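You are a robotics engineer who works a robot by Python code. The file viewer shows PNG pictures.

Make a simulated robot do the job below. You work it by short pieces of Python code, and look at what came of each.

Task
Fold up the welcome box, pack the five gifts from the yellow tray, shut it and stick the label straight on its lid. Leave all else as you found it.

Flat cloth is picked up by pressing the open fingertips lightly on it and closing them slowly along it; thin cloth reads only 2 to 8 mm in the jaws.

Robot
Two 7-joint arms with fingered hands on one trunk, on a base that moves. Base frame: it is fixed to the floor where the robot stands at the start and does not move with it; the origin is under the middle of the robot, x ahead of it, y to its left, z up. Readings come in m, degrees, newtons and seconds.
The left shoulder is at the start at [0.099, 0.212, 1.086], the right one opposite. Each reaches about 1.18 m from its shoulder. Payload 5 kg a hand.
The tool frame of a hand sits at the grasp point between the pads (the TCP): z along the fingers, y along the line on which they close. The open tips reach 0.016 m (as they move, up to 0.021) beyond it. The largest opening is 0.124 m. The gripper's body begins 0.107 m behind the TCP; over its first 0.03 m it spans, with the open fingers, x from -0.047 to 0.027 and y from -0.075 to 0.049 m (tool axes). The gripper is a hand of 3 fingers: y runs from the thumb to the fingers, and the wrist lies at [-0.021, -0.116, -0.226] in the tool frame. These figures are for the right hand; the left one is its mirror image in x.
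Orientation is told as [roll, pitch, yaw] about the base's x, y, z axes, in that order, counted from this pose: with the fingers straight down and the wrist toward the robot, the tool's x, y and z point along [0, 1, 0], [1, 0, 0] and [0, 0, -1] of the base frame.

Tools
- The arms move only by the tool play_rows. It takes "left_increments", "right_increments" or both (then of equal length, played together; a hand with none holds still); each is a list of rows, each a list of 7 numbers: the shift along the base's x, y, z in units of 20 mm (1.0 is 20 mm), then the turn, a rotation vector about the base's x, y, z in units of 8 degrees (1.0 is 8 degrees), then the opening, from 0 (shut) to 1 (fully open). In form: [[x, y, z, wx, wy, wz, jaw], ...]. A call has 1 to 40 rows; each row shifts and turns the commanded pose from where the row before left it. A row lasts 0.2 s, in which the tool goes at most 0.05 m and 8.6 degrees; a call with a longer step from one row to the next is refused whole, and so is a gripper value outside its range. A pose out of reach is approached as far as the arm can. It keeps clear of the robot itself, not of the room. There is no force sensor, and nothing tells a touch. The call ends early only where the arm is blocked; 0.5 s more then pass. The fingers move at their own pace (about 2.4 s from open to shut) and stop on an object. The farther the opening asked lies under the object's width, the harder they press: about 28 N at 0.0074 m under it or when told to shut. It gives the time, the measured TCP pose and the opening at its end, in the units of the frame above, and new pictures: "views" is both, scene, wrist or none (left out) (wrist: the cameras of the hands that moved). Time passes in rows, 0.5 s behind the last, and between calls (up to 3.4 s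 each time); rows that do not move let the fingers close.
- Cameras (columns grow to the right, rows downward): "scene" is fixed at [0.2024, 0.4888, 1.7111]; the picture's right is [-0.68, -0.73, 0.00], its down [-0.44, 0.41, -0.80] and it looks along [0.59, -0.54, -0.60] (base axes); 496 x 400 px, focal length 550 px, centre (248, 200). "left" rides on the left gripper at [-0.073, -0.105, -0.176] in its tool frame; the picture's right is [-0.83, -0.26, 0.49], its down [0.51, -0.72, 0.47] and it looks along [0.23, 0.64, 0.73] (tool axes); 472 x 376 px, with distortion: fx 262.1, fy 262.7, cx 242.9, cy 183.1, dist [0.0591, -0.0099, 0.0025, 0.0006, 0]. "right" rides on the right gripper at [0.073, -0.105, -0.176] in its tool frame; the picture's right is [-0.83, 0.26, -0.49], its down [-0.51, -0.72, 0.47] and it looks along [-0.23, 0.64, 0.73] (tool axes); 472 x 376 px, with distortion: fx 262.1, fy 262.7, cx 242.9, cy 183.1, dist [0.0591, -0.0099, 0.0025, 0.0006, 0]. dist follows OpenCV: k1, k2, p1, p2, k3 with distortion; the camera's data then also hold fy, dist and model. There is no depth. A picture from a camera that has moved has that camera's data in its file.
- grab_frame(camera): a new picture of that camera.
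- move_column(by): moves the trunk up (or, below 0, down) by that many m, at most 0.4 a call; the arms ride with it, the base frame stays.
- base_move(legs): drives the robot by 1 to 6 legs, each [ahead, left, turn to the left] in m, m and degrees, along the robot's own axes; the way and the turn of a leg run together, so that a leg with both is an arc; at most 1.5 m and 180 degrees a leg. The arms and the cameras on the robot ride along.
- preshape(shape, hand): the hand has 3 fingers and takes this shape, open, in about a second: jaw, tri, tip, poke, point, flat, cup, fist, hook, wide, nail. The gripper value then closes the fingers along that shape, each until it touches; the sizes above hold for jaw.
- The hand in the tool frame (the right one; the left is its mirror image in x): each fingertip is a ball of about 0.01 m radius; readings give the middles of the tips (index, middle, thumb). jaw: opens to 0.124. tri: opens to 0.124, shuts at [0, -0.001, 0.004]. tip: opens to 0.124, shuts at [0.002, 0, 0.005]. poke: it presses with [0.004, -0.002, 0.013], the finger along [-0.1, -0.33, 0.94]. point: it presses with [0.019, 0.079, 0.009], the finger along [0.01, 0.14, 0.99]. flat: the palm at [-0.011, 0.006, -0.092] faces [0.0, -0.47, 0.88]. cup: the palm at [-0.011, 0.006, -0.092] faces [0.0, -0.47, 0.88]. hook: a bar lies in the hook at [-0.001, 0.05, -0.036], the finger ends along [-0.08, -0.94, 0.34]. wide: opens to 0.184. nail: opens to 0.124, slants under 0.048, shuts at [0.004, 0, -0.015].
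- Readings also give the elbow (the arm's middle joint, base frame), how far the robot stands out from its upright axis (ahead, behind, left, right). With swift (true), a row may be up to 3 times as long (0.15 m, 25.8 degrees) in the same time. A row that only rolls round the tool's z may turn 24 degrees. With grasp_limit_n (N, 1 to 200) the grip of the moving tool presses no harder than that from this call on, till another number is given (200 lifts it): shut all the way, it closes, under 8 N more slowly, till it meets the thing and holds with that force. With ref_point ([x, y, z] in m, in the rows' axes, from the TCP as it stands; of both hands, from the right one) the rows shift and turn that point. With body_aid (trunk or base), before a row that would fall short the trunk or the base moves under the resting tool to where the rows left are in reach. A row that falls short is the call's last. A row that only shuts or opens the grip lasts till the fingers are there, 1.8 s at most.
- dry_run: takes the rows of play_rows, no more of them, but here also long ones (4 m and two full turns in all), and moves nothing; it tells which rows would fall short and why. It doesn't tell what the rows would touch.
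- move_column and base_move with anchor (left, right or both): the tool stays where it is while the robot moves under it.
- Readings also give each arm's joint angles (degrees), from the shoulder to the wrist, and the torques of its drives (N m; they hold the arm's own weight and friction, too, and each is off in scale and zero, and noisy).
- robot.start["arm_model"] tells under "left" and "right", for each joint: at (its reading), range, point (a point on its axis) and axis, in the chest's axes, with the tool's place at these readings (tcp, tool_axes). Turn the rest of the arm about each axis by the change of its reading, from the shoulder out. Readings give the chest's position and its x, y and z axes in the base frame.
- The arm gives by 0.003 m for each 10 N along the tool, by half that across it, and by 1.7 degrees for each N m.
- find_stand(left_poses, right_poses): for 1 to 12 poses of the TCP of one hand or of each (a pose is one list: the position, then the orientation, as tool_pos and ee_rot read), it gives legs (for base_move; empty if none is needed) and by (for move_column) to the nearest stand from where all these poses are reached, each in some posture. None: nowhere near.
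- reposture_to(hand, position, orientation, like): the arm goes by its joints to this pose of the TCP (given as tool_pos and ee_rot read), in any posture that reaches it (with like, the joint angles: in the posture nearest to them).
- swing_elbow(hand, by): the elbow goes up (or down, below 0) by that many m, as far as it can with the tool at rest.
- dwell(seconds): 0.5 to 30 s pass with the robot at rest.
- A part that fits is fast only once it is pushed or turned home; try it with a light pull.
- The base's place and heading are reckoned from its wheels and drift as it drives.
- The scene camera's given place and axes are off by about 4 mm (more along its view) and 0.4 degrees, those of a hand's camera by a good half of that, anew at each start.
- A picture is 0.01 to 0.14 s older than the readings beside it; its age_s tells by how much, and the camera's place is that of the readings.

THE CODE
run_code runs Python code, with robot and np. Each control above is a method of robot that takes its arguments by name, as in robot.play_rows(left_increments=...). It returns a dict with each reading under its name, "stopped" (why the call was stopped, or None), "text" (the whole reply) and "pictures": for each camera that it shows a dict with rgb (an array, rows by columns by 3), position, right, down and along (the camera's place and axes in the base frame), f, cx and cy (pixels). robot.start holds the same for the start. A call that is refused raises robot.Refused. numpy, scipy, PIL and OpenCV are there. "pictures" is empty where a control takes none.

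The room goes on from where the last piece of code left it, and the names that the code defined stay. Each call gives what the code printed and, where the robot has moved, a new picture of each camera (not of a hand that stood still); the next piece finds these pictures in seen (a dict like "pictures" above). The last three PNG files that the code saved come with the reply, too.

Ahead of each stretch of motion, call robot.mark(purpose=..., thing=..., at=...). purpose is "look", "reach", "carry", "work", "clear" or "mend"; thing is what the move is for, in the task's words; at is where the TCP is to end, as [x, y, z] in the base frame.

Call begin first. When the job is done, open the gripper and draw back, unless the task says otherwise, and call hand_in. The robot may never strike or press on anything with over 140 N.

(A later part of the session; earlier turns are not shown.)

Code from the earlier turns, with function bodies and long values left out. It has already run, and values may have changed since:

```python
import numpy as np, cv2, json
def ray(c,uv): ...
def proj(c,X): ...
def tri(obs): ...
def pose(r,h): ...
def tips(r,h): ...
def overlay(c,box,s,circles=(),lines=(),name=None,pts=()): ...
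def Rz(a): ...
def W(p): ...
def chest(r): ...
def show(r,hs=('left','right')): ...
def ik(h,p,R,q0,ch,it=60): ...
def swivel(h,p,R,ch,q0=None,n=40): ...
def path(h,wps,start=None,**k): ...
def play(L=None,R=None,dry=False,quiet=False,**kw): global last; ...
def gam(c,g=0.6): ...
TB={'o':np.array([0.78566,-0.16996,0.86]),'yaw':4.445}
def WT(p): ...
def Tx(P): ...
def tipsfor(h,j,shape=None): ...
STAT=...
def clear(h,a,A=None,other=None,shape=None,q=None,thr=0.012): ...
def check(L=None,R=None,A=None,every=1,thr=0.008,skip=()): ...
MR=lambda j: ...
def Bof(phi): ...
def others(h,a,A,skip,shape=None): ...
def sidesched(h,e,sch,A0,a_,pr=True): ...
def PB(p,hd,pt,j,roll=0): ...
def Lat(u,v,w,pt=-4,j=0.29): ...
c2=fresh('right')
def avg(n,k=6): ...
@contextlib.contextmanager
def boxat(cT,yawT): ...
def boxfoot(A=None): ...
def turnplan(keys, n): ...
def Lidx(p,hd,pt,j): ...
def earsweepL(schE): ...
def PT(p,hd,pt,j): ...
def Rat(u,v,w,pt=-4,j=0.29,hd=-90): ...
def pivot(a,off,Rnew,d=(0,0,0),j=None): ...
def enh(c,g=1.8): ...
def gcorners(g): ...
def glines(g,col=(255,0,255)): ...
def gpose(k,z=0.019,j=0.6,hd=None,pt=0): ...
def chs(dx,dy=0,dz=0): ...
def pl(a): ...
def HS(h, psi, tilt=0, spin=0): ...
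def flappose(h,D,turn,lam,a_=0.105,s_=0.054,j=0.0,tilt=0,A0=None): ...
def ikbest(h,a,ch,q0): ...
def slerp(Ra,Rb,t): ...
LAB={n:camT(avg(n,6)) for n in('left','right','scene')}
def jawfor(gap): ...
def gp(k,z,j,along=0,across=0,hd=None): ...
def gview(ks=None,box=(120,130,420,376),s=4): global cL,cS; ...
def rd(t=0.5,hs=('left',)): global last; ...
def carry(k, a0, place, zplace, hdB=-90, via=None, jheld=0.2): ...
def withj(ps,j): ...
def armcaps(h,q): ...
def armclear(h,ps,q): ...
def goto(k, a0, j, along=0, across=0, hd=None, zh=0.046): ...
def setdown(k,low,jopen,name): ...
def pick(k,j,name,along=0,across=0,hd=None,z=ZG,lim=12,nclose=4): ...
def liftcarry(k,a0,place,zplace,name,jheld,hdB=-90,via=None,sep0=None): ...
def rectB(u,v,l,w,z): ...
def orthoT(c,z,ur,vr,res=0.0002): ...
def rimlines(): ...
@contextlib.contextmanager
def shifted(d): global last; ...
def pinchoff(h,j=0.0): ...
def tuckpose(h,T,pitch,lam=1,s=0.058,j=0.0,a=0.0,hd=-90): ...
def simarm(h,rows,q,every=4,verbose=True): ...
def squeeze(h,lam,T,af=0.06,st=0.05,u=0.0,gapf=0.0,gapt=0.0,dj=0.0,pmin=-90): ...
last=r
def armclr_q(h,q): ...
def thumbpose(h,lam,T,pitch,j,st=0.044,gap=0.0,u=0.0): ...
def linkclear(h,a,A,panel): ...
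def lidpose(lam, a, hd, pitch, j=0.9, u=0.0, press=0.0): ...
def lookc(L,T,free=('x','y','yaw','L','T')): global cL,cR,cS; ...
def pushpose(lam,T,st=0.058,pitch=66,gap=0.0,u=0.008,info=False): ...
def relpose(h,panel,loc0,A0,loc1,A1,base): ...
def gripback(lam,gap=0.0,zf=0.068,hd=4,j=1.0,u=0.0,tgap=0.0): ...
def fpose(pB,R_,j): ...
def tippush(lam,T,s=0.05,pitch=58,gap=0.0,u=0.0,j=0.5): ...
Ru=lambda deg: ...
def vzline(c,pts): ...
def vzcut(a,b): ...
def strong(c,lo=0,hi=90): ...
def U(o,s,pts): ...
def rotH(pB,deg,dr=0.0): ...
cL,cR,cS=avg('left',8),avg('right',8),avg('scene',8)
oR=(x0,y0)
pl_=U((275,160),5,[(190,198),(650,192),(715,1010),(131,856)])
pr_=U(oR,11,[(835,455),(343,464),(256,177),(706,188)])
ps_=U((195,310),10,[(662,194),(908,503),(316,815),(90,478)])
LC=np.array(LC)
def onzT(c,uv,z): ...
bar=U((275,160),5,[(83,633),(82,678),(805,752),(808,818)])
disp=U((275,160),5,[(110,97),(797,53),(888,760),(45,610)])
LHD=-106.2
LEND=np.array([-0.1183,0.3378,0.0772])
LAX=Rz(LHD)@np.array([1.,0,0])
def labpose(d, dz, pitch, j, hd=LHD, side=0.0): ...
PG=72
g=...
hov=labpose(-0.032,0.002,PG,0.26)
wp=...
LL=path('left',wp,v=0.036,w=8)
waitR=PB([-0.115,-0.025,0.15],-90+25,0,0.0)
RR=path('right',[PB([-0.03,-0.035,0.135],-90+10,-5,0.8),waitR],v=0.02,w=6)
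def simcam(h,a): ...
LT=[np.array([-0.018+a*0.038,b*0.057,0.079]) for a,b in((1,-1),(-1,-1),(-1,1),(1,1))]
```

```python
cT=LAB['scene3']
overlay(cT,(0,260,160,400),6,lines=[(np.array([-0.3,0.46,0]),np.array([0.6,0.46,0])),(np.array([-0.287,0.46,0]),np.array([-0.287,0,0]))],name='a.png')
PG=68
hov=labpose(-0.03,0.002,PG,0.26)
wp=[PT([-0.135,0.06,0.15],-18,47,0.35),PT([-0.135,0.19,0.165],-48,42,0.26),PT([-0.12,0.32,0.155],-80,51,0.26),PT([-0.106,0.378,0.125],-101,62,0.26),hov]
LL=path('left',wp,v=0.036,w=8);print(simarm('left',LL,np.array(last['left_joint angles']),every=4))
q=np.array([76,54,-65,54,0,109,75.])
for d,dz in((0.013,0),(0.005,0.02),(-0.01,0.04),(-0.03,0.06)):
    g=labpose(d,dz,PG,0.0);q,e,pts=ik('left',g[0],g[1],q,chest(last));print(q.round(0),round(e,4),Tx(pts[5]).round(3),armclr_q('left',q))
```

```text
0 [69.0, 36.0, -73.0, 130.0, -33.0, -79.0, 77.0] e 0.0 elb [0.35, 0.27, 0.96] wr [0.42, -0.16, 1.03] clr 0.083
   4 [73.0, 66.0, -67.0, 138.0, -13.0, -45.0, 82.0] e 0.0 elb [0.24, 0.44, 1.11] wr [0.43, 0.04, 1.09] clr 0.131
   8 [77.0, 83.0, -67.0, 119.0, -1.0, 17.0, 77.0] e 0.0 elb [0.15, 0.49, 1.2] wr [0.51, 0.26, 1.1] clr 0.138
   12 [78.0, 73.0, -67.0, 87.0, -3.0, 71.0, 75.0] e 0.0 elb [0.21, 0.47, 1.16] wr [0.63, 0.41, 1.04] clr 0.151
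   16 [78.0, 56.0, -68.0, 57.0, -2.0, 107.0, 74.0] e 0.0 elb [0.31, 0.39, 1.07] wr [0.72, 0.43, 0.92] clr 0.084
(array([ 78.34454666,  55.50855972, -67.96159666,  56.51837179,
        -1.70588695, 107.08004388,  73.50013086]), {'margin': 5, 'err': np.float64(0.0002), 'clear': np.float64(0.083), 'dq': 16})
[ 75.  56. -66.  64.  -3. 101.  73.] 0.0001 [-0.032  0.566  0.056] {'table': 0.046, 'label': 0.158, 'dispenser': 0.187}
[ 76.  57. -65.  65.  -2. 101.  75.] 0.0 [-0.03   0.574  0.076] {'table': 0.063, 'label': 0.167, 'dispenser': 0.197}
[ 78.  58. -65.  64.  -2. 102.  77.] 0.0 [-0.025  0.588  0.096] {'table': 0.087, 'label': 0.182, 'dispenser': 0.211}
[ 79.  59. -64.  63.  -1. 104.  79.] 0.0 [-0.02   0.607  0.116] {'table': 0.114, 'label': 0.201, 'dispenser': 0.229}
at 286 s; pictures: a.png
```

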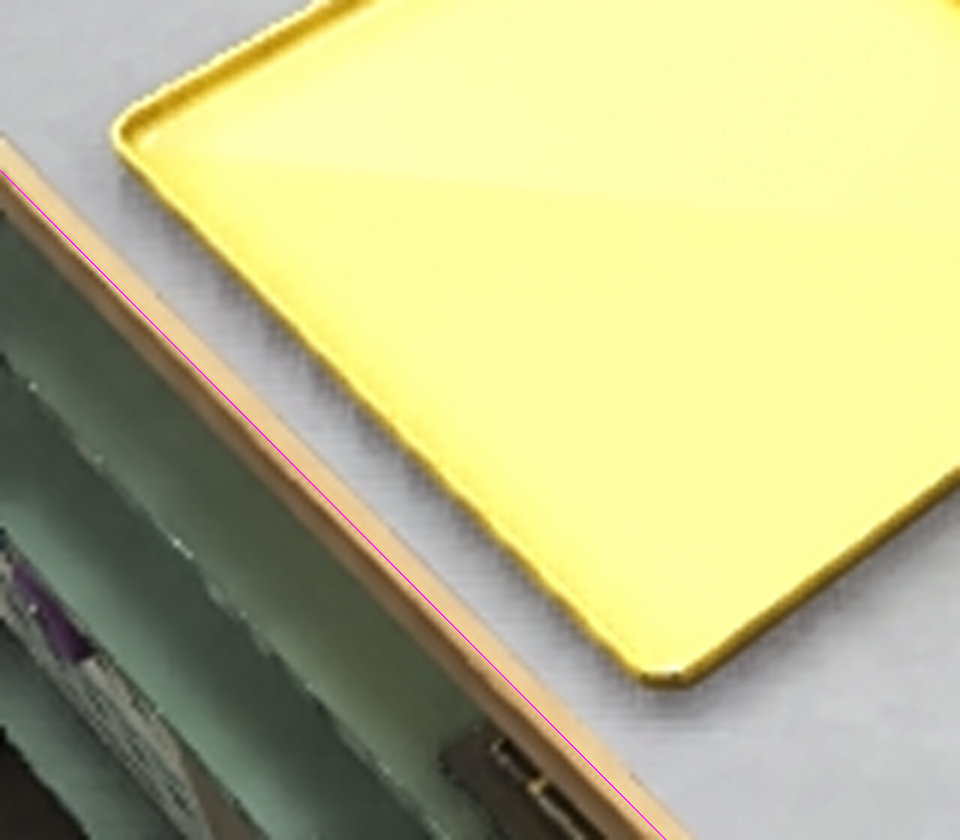

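```python
robot.mark(purpose='reach',thing='label',at=hov[0].tolist())
r=play(L=LL,R=RR,grasp_limit_n=15)
cL,cR,cS=avg('left',6),avg('right',6),avg('scene',6)
def lablines(C,col=(255,0,255)): return [(C[i],C[(i+1)%4],col) for i in range(4)]
LCW=[WT(x) for x in LC]
overlay(gam(cL,0.7),(160,150,400,330),5,lines=lablines(LCW),name='a.png');overlay(gam(cL,0.7),(160,150,400,330),5,name='b.png')
```

```text
t 290.2 stopped None
left W [0.6466 0.1921 0.9401] B [0.4416 0.1147 0.0801] rpy [-0.1, -68.1, -102.1] w 0.0325 jaw q [79.6, 55.4, -70.6, 56.1, -0.4, 107.2, 72.5] elb [0.312, 0.3941, 1.081]
   tipsB [[0.4305, 0.1272, 0.1019], [0.4241, 0.1056, 0.1026], [0.4479, 0.1124, 0.0536]] tau [33.64, 16.81, 12.09, 2.84, 1.59, 0.46, 0.23]
right W [ 0.8611 -0.3385  1.0126] B [-0.1133 -0.0252  0.1526] rpy [0.0, 0.1, 32.8] w 0.0 jaw q [99.8, 40.7, -66.4, 88.1, 69.8, -65.7, 11.4] elb [0.4344, -0.692, 1.1514]
   tipsB [[-0.1033, -0.0277, 0.1476], [-0.1269, -0.0343, 0.1489], [-0.1165, -0.0201, 0.1492]] tau [42.99, 5.19, 17.34, 2.27, -0.01, 1.09, 0.34]
   err mm [ 0.2 -0.5 -1.3] deg [-0.1  0.1 -0.1] tool tips [[-0.0079, 0.0257, 0.0055], [0.0146, 0.0259, 0.004], [0.0, -0.0271, 0.0037]]
   err mm [-0.   1.7  2.6] deg [-0.1  0.1 -0.1] tool tips [[0.008, 0.0065, 0.005], [-0.0162, 0.0025, 0.0037], [-0.0007, -0.006, 0.0034]]
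at 290 s; pictures: scene, right, left, a.png, b.png
```

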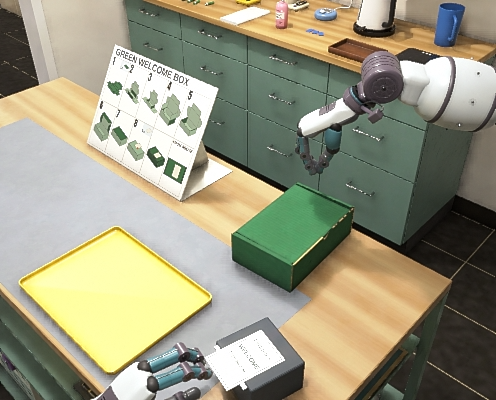

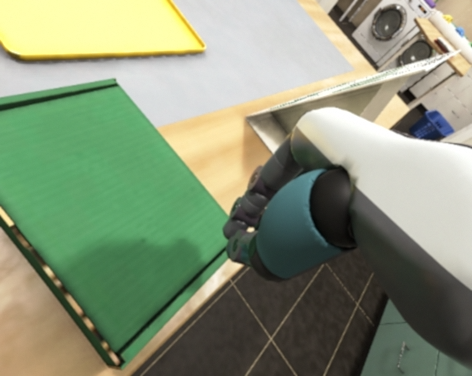

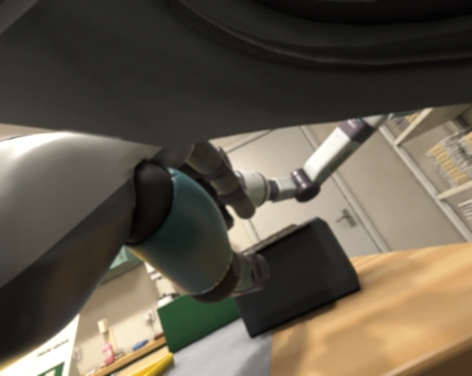

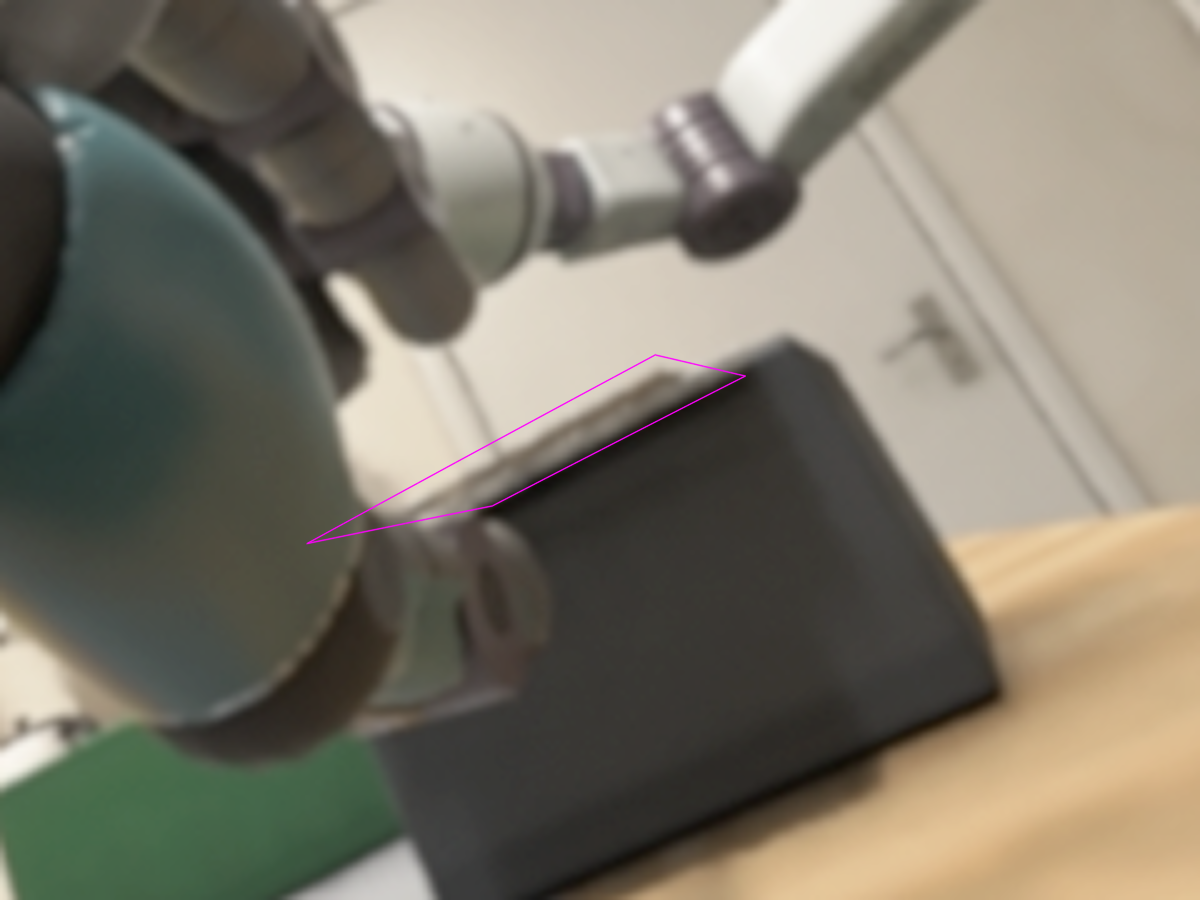

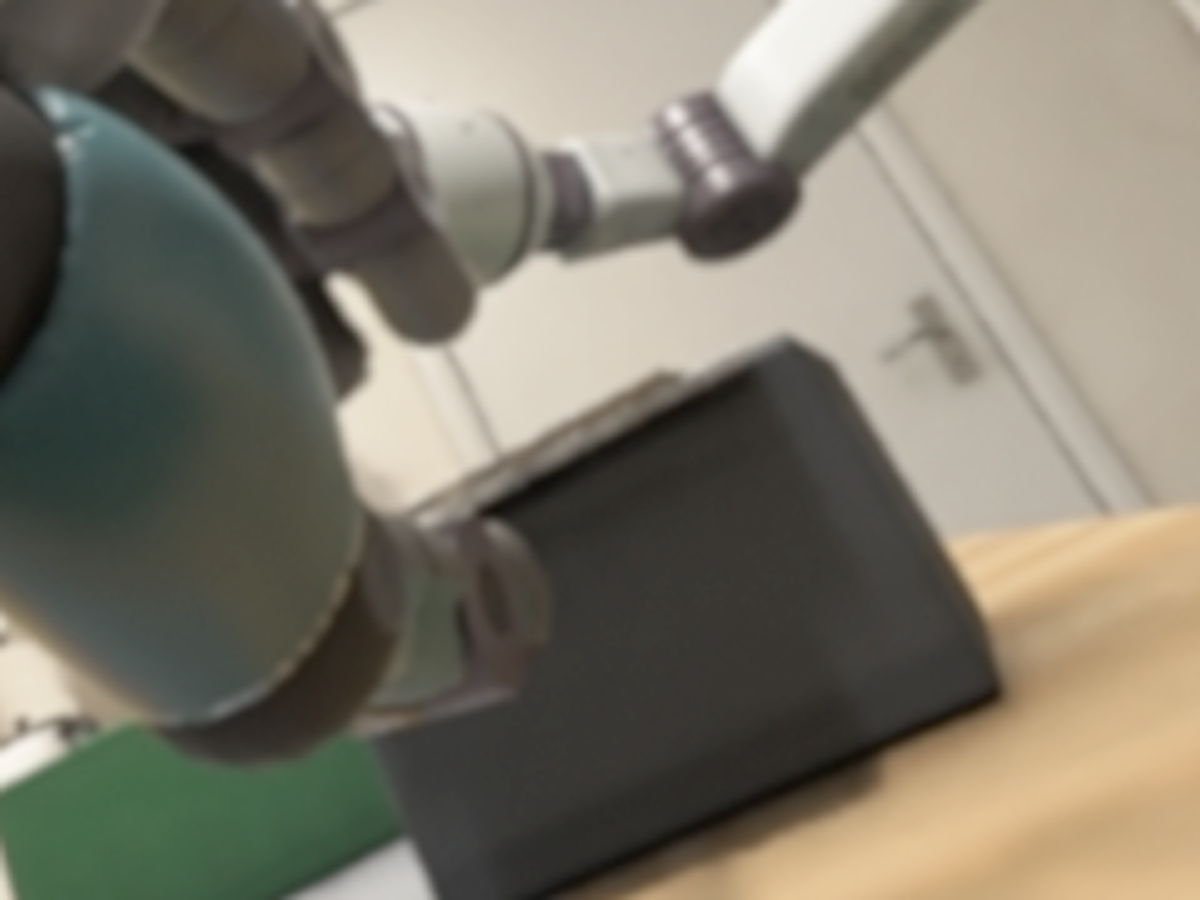

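```python
D=[np.array(x) for x in([-0.102,0.1868],[-0.215,0.2207],[-0.1845,0.3228],[-0.0724,0.2887])]
ls=[(WT([*D[i],z]),WT([*D[(i+1)%4],z]),(0,255,255)) for i in(1,2) for z in(0,0.074)]+[(WT([*D[i],0]),WT([*D[i],0.074]),(0,255,255)) for i in(1,2,3)]
overlay(gam(cL,0.7),(200,190,380,345),7,lines=ls+lablines(LCW),name='a.png')
tp=tips(last,'left')
overlay(cS,(150,320,270,400),10,lines=lablines(LCW),circles=[(t,0.009) for t in tp],name='b.png')
# height of the free edge from the left camera
for uv in U((160,150),5,[(450,488),(560,425),(660,373)]):
    d=ray(cL,uv);o=np.array(cL['position']);n=Rz(TB['yaw'])@LAX;t=((WT(LEND)-o)@n)/(d@n);print(Tx(o+t*d).round(4))
```

```text
[-0.1114  0.3358  0.0737]
[-0.1345  0.3425  0.0742]
[-0.1541  0.3482  0.0739]
at 290 s; pictures: a.png, b.png
```

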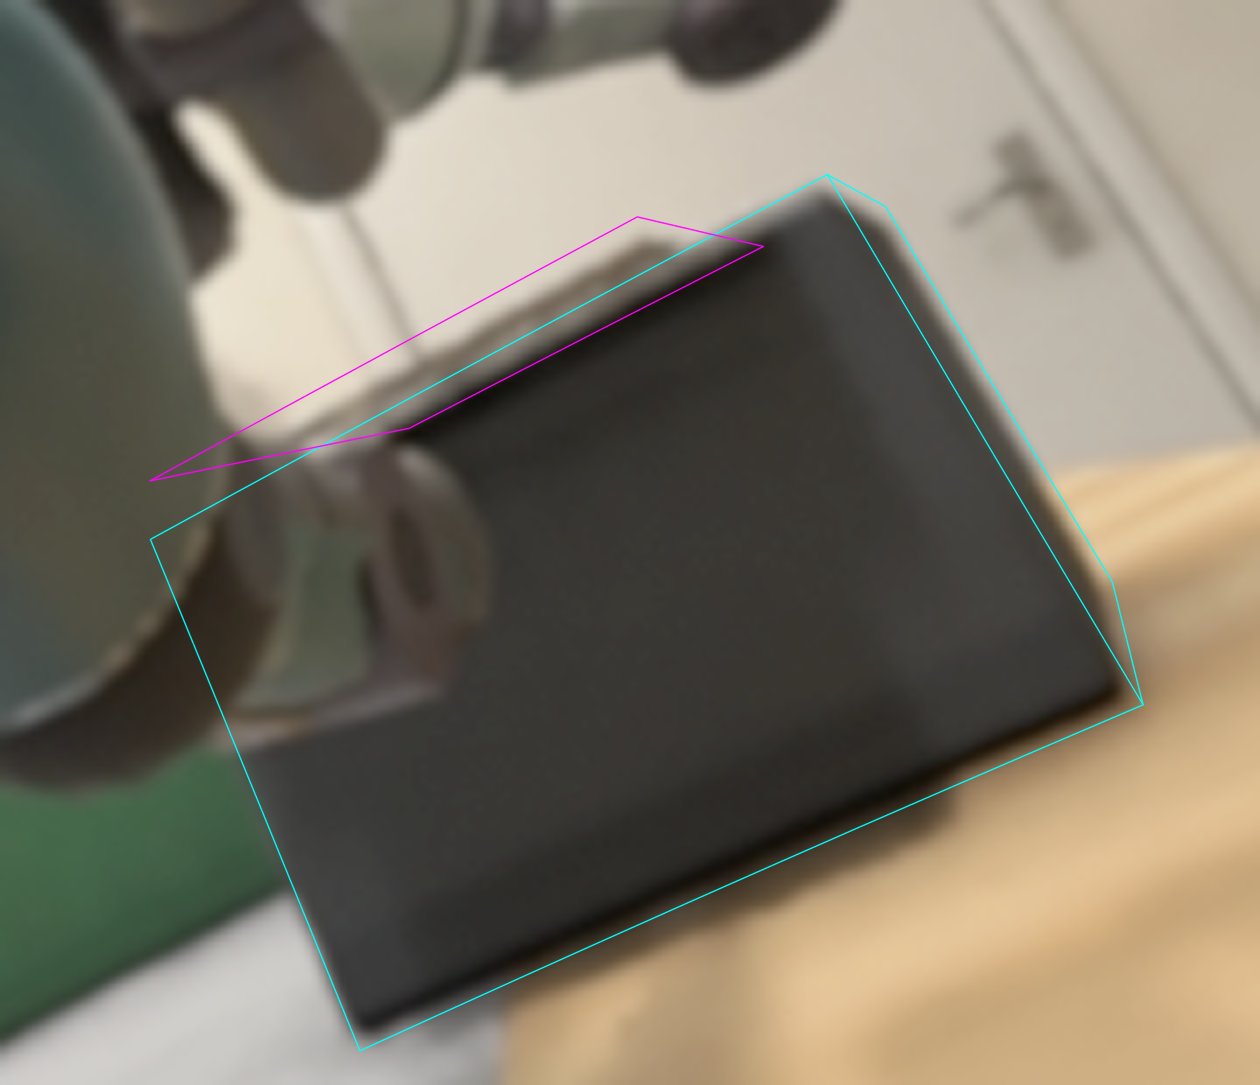

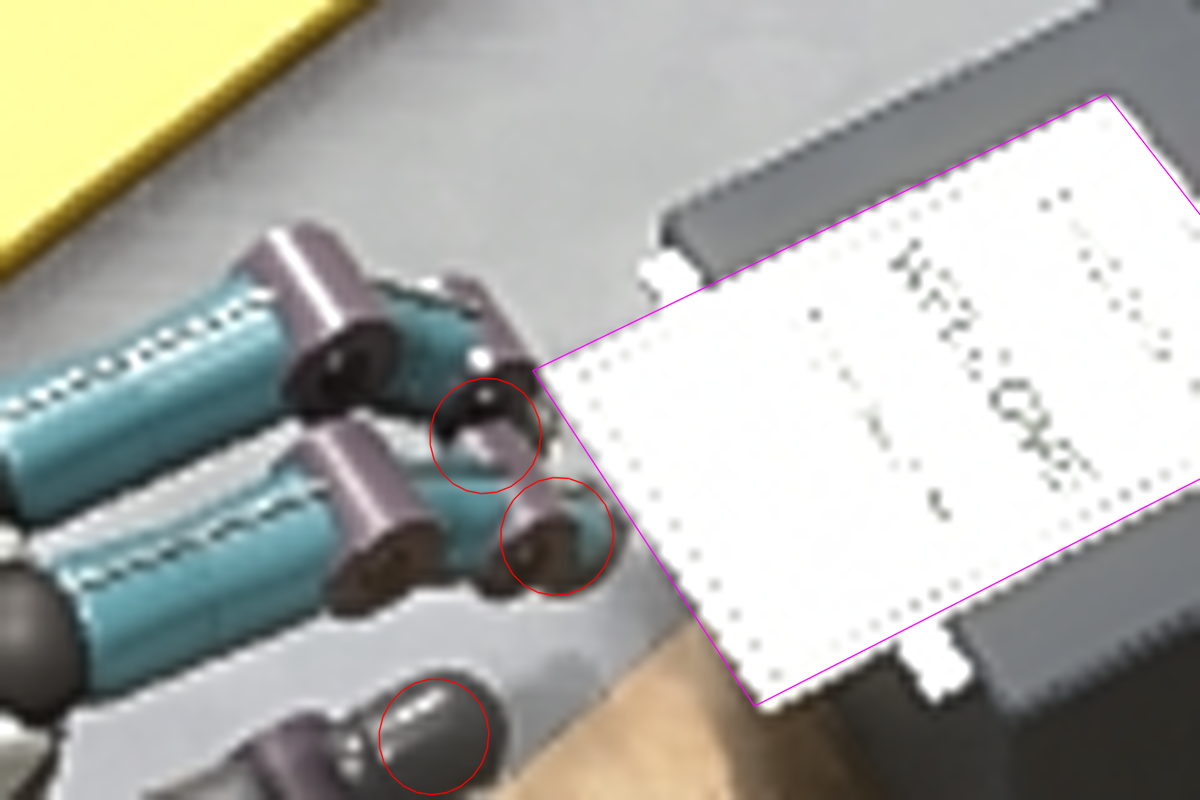

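```python
cL=avg('left');cR=avg('right');cS=avg('scene')
overlay(cL,(0,0,472,376),2,name='l.png');overlay(cR,(0,0,472,376),2,name='r.png');overlay(cS,(0,0,496,400),2,name='s.png')
```

```text
at 290 s; pictures: l.png, r.png, s.png
```

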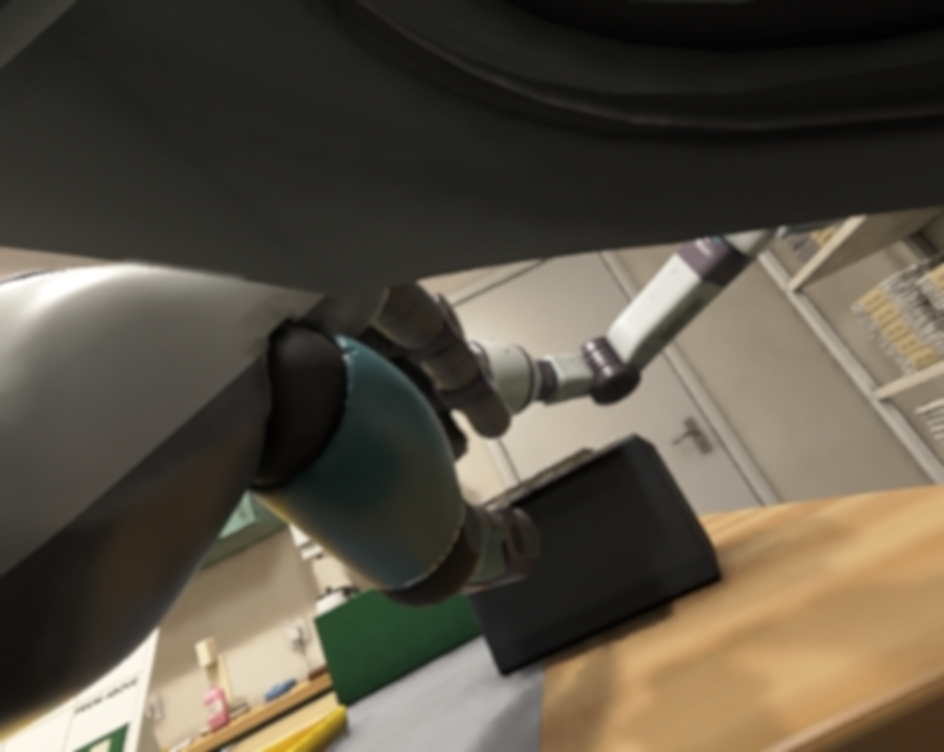

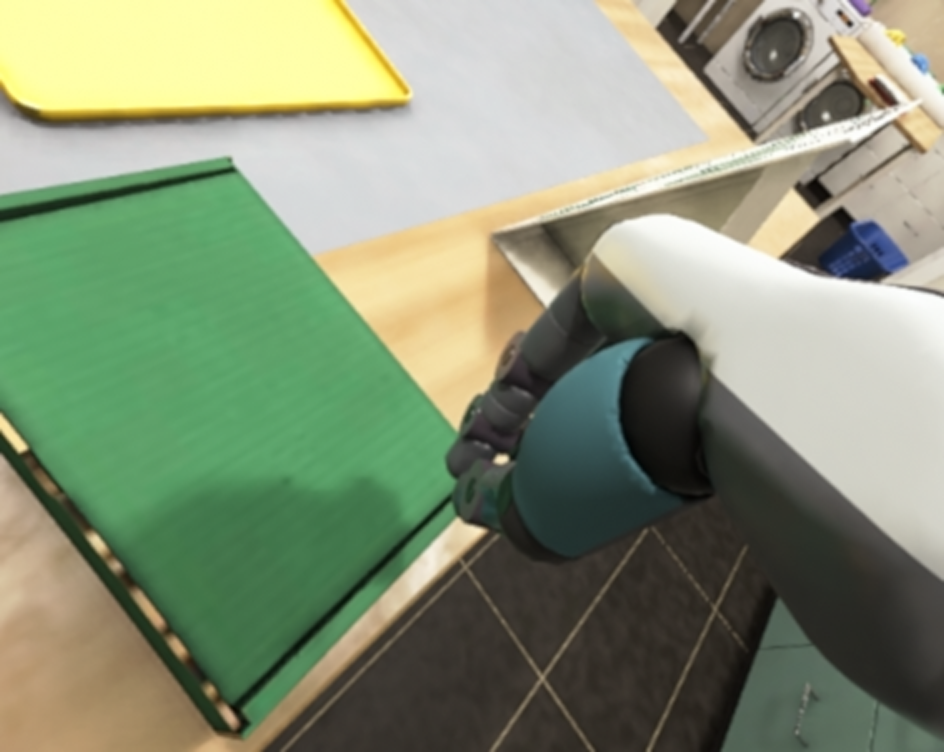

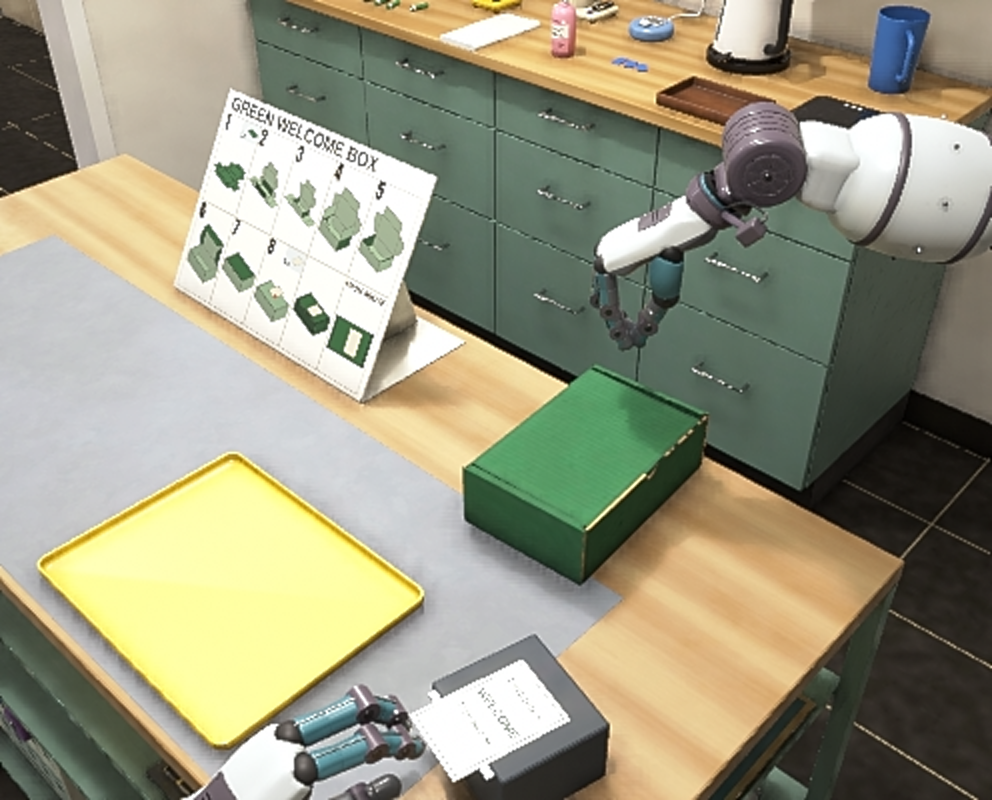

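```python
show(last)
tp=tips(last,'left')
print(Tx(tp).round(4))
overlay(cS,(150,300,330,400),6,circles=[(t,0.01) for t in tp],lines=lablines(LCW),name='s.png')
c2=dict(cL);c2['rgb']=gam(cL['rgb'],0.6) if 'gam' in globals() else cL['rgb']
overlay(c2,(190,170,370,340),5,circles=[(t,0.01) for t in tp],lines=lablines(LCW),name='l.png')
overlay(cS,(120,110,210,200),10,name='c.png')
```

```text
t 290.2 stopped None
left W [0.6466 0.1921 0.9401] B [0.4416 0.1147 0.0801] rpy [-0.1, -68.1, -102.1] w 0.0325 jaw q [79.6, 55.4, -70.6, 56.1, -0.4, 107.2, 72.5] elb [0.312, 0.3941, 1.081]
   tipsB [[0.4305, 0.1272, 0.1019], [0.4241, 0.1056, 0.1026], [0.4479, 0.1124, 0.0536]] tau [33.64, 16.81, 12.09, 2.84, 1.59, 0.46, 0.23]
right W [ 0.8611 -0.3385  1.0126] B [-0.1133 -0.0252  0.1526] rpy [0.0, 0.1, 32.8] w 0.0 jaw q [99.8, 40.7, -66.4, 88.1, 69.8, -65.7, 11.4] elb [0.4344, -0.692, 1.1514]
   tipsB [[-0.1033, -0.0277, 0.1476], [-0.1269, -0.0343, 0.1489], [-0.1165, -0.0201, 0.1492]] tau [42.99, 5.19, 17.34, 2.27, -0.01, 1.09, 0.34]
[[-0.1221  0.3582  0.1019]
 [-0.1001  0.3531  0.1026]
 [-0.1085  0.3765  0.0536]]
Traceback (most recent call last):
  File "code218", line 5, in <module>
    c2=dict(cL);c2['rgb']=gam(cL['rgb'],0.6) if 'gam' in globals() else cL['rgb']
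                          ~~~^^^^^^^^^^^^^^^
  File "code25", line 9, in gam
    c=dict(c);c['rgb']=(255*(c['rgb']/255.)**g).astype(np.uint8);return c
ValueError: dictionary update sequence element #0 has length 472; 2 is required
at 290 s; pictures: s.png
```

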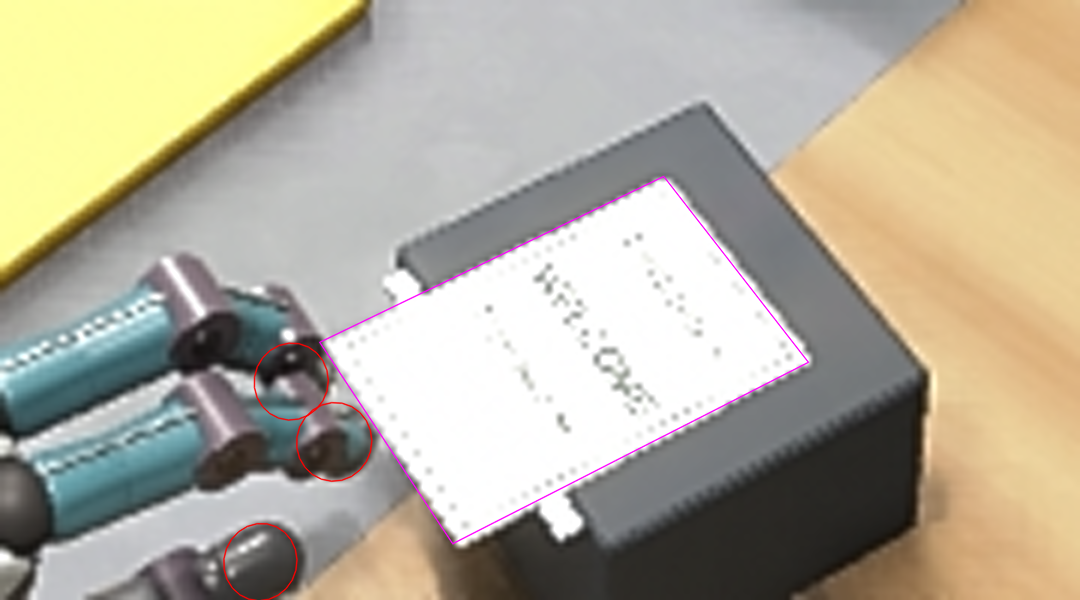

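```python
overlay(gam(cL,0.6),(190,170,370,340),5,circles=[(t,0.01) for t in tp],lines=lablines(LCW),name='l.png')
overlay(cS,(120,110,210,200),10,name='c.png')
for j in (0.26,0.15,0.08,0.0):
    p=labpose(0.012,-0.003,68,j)
    X=Tx(p[0]+tipsfor('left',j)@p[1].T)-LEND
    print(j,np.c_[X@LAX,X@np.cross([0,0,1],LAX),X[:,2]].round(4).tolist(), Tx(p[0]).round(4))
print(STAT.keys())
```

```text
0.26 [[0.0223, -0.0101, 0.0205], [0.0223, 0.0135, 0.0211], [0.0017, -0.0017, -0.0268]] [-0.1223  0.3302  0.0764]
0.15 [[0.0198, -0.0101, 0.0146], [0.0198, 0.0137, 0.0149], [0.0042, -0.0018, -0.0208]] [-0.1224  0.3304  0.0764]
0.08 [[0.0182, -0.01, 0.0109], [0.0182, 0.0138, 0.011], [0.0058, -0.0019, -0.0169]] [-0.1224  0.3305  0.0764]
0.0 [[0.0164, -0.01, 0.0065], [0.0164, 0.014, 0.0065], [0.0076, -0.002, -0.0125]] [-0.1225  0.3307  0.0763]
dict_keys(['table', 'dispenser', 'label', 'tray', 'card', 'rimR', 'rimL', 'rimN', 'rimF', 'bar'])
at 290 s; pictures: l.png, c.png
```

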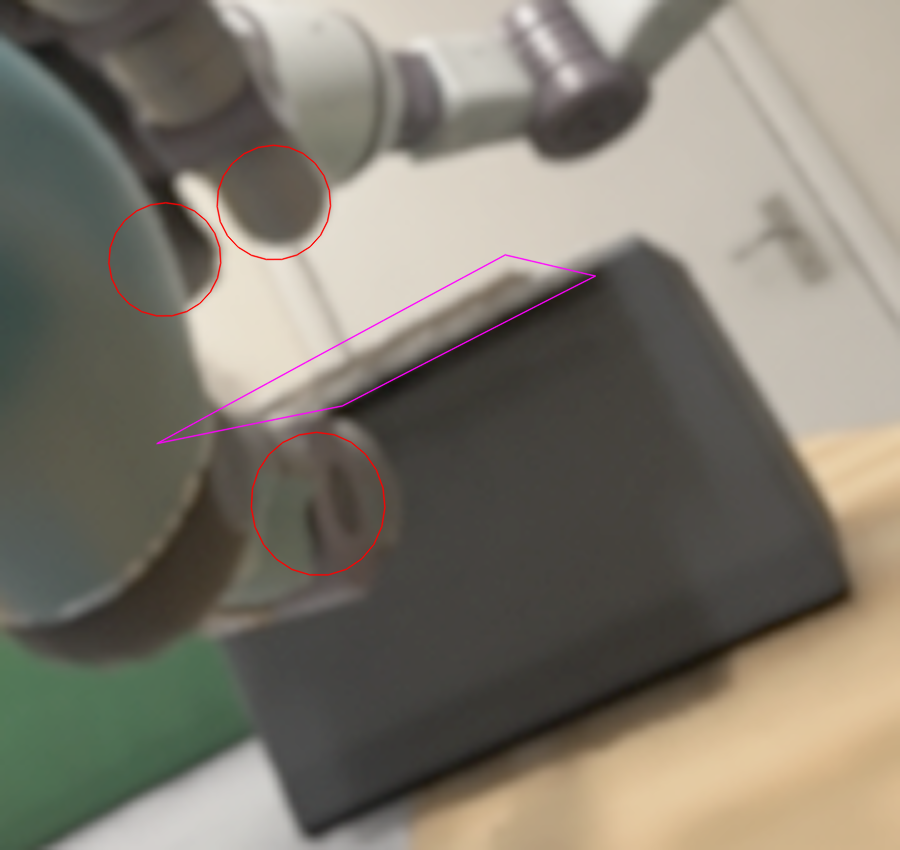

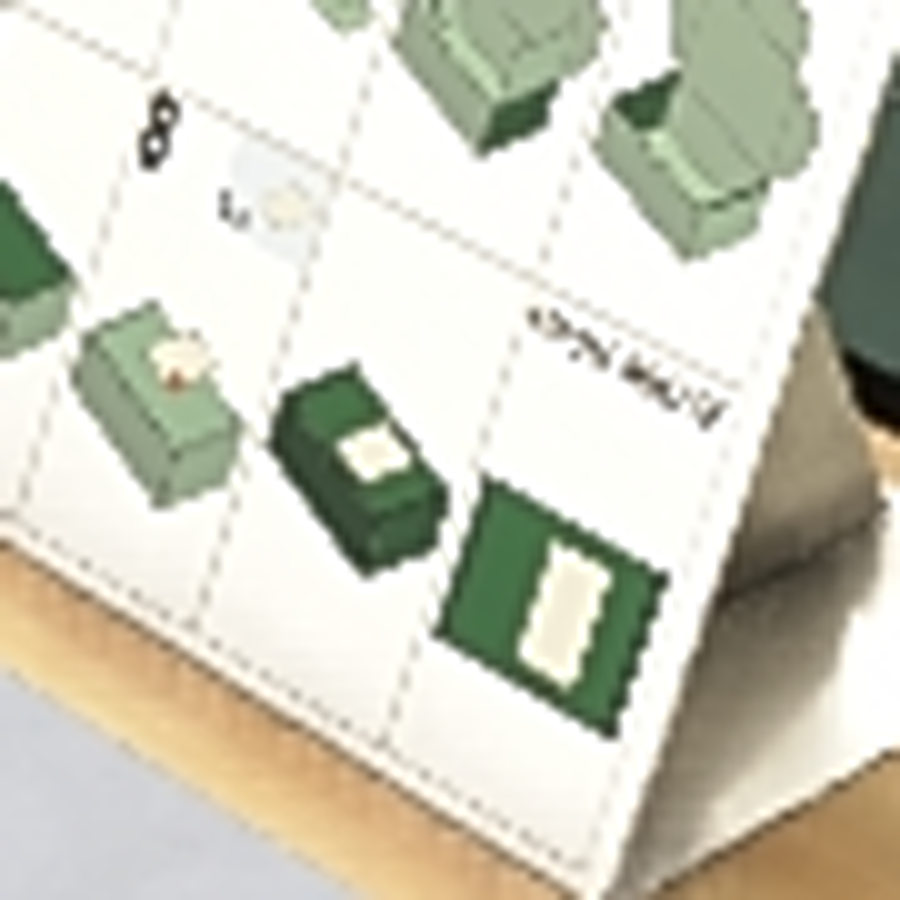

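```python
PG=68
wp=[labpose(-0.005,-0.002,PG,0.26),labpose(0.013,-0.003,PG,0.18)]
L=path('left',wp,v=0.012)
print(len(L),[round(p[2],3) for p in L])
L=list(L)+[labpose(0.013,-0.003,PG,j) for j in (0.12,0.06,0.0,0.0,0.0)]
q=np.array(last['left_joint angles']);print(simarm('left',L,q,every=3))
robot.mark(purpose='reach',thing='label',at=L[-1][0].tolist())
r=play(L=L,grasp_limit_n=15)
cL=avg('left');cS=avg('scene')
tp=tips(last,'left');X=Tx(tp)-LEND;print(np.c_[X@LAX,X@np.cross([0,0,1],LAX),X[:,2]].round(4))
overlay(cS,(150,300,330,400),6,circles=[(t,0.01) for t in tp],lines=lablines(LCW),name='s.png')
overlay(gam(cL,0.6),(190,150,400,340),5,circles=[(t,0.01) for t in tp],lines=lablines(LCW),name='l.png')
```

```text
5 [np.float64(0.26), np.float64(0.26), np.float64(0.252), np.float64(0.204), np.float64(0.18)]
   0 [79.0, 56.0, -71.0, 57.0, -0.0, 106.0, 72.0] e 0.0 elb [0.31, 0.39, 1.08] wr [0.72, 0.43, 0.92] clr 0.079
   3 [78.0, 57.0, -71.0, 63.0, -0.0, 102.0, 71.0] e 0.0 elb [0.3, 0.4, 1.08] wr [0.71, 0.4, 0.91] clr 0.049
   6 [78.0, 57.0, -71.0, 64.0, -0.0, 101.0, 71.0] e 0.0 elb [0.3, 0.4, 1.08] wr [0.71, 0.39, 0.91] clr 0.044
   9 [78.0, 57.0, -71.0, 64.0, -0.0, 101.0, 71.0] e 0.0 elb [0.3, 0.4, 1.08] wr [0.71, 0.39, 0.91] clr 0.044
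(array([ 78.09652173,  56.84018429, -70.7810257 ,  63.70859367,
        -0.48036486, 101.12974663,  71.11754284]), {'margin': 9, 'err': np.float64(0.0002), 'clear': np.float64(0.044), 'dq': 2})
t 294.1 stopped None
left W [0.6371 0.1504 0.9366] B [0.4016 0.1298 0.0766] rpy [0.0, -68.2, -102.1] w 0.0076 jaw q [77.7, 56.5, -70.2, 63.3, -0.5, 101.4, 71.2] elb [0.3002, 0.3965, 1.0766]
   tipsB [[0.3987, 0.1411, 0.085], [0.3896, 0.1177, 0.0841], [0.4028, 0.1286, 0.0692]] tau [30.77, 16.71, 11.62, 2.65, 0.97, 0.27, 0.25]
   err mm [-0.1 -0.6  0.3] deg [-0.2  0.   0. ] tool tips [[-0.0096, 0.0102, 0.003], [0.0155, 0.0096, 0.0039], [0.0008, -0.0074, 0.0013]]
[[ 0.0162 -0.0115  0.0078]
 [ 0.0168  0.0136  0.0069]
 [ 0.008  -0.0011 -0.008 ]]
at 294 s; pictures: scene, left, s.png, l.png
```

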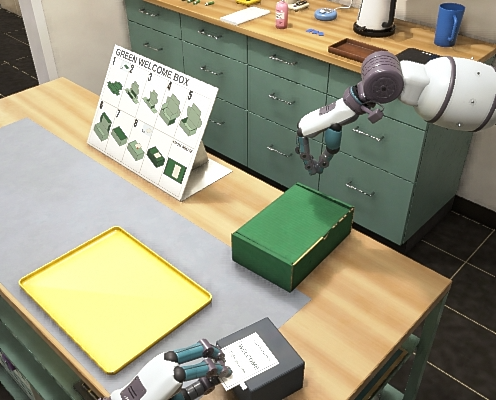

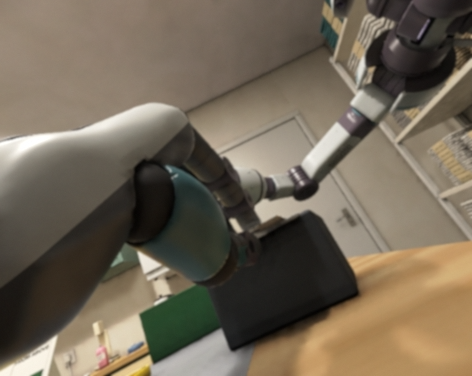

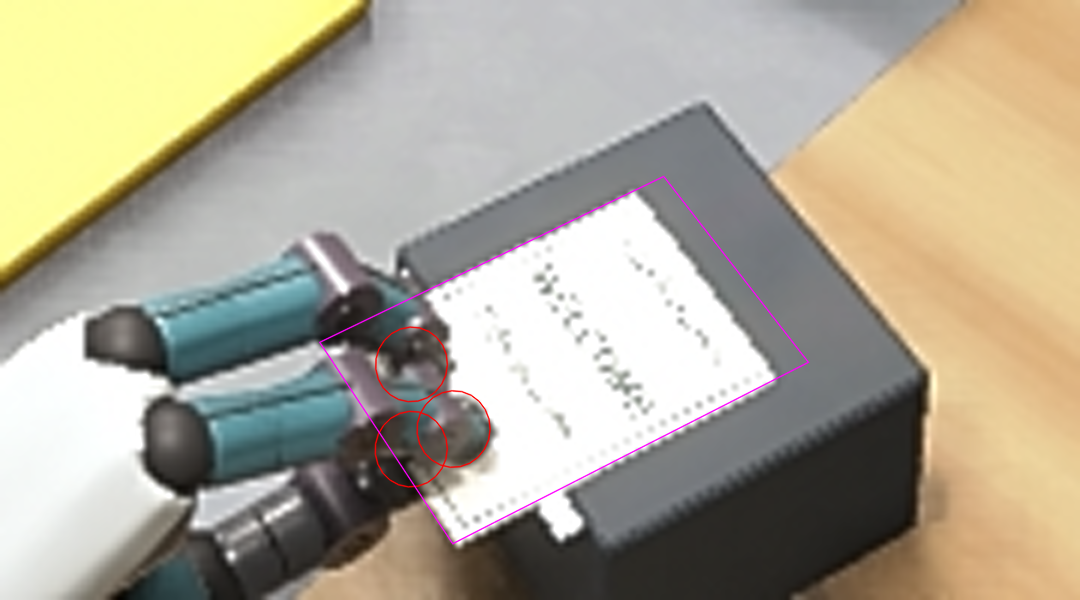

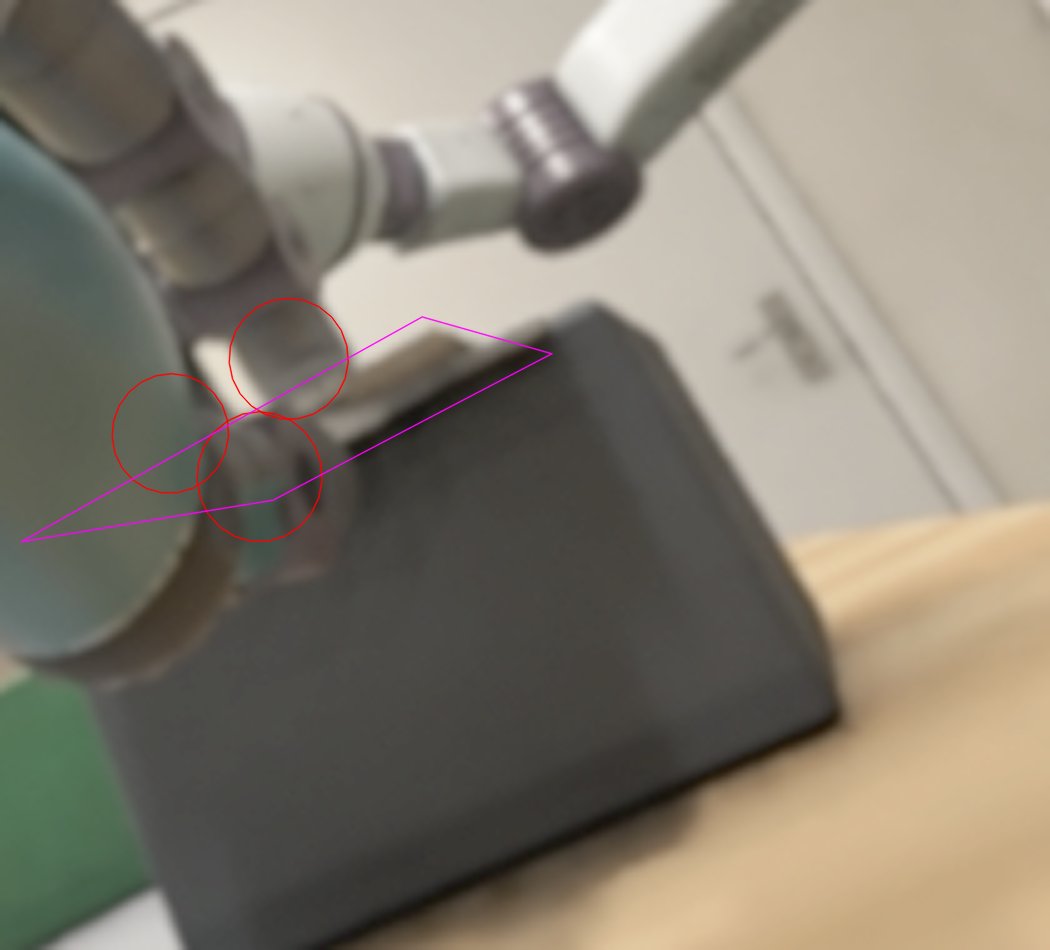

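```python
wp=[labpose(0.009,0.015,PG,0),labpose(0.0,0.04,PG,0),labpose(-0.003,0.065,PG-3,0)]
L=path('left',wp,v=0.009)
q=np.array(last['left_joint angles']);print(len(L),simarm('left',L,q,every=3))
robot.mark(purpose='work',thing='label',at=L[-1][0].tolist())
r=play(L=L)
cL=avg('left');cS=avg('scene')
tp=tips(last,'left');X=Tx(tp)-LEND;print(np.c_[X@LAX,X@np.cross([0,0,1],LAX),X[:,2]].round(4))
overlay(cS,(140,280,330,400),6,circles=[(t,0.01) for t in tp],lines=lablines(LCW),name='s.png')
overlay(gam(cL,0.6),(150,130,420,376),4,circles=[(t,0.01) for t in tp],lines=lablines(LCW),name='l.png')
```

```text
0 [78.0, 57.0, -70.0, 64.0, -1.0, 101.0, 72.0] e 0.0 elb [0.3, 0.4, 1.08] wr [0.71, 0.39, 0.92] clr 0.047
   3 [79.0, 58.0, -70.0, 65.0, 0.0, 101.0, 74.0] e 0.0 elb [0.29, 0.41, 1.09] wr [0.71, 0.4, 0.94] clr 0.067
   6 [81.0, 60.0, -69.0, 67.0, -0.0, 100.0, 76.0] e 0.0 elb [0.29, 0.41, 1.1] wr [0.71, 0.41, 0.97] clr 0.093
   8 [82.0, 61.0, -69.0, 69.0, -1.0, 99.0, 77.0] e 0.0 elb [0.29, 0.42, 1.11] wr [0.71, 0.41, 0.99] clr 0.109
9 (array([ 82.304066  ,  61.05869358, -69.29842134,  68.54380483,
        -1.20656663,  98.7838063 ,  76.8059199 ]), {'margin': 14, 'err': np.float64(0.0001), 'clear': np.float64(0.047), 'dq': 1})
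t 296.9 stopped None
left W [0.6392 0.1665 1.0033] B [0.4173 0.1255 0.1433] rpy [0.1, -65.1, -102.2] w 0.0071 jaw q [81.6, 61.0, -68.4, 68.7, -1.6, 98.8, 76.9] elb [0.2859, 0.4201, 1.1134]
   tipsB [[0.4143, 0.1363, 0.1502], [0.4049, 0.1136, 0.1504], [0.4196, 0.1246, 0.1356]] tau [31.61, 15.77, 14.41, 3.32, 1.92, 0.32, 0.23]
   err mm [-1.3 -0.  -1.3] deg [-0.1 -0.  -0. ] tool tips [[-0.0091, 0.009, 0.003], [0.0155, 0.0096, 0.0039], [0.0001, -0.008, 0.001]]
[[-0.0001 -0.0124  0.073 ]
 [ 0.001   0.0122  0.0732]
 [-0.0091 -0.0031  0.0584]]
at 297 s; pictures: scene, left, s.png, l.png
```

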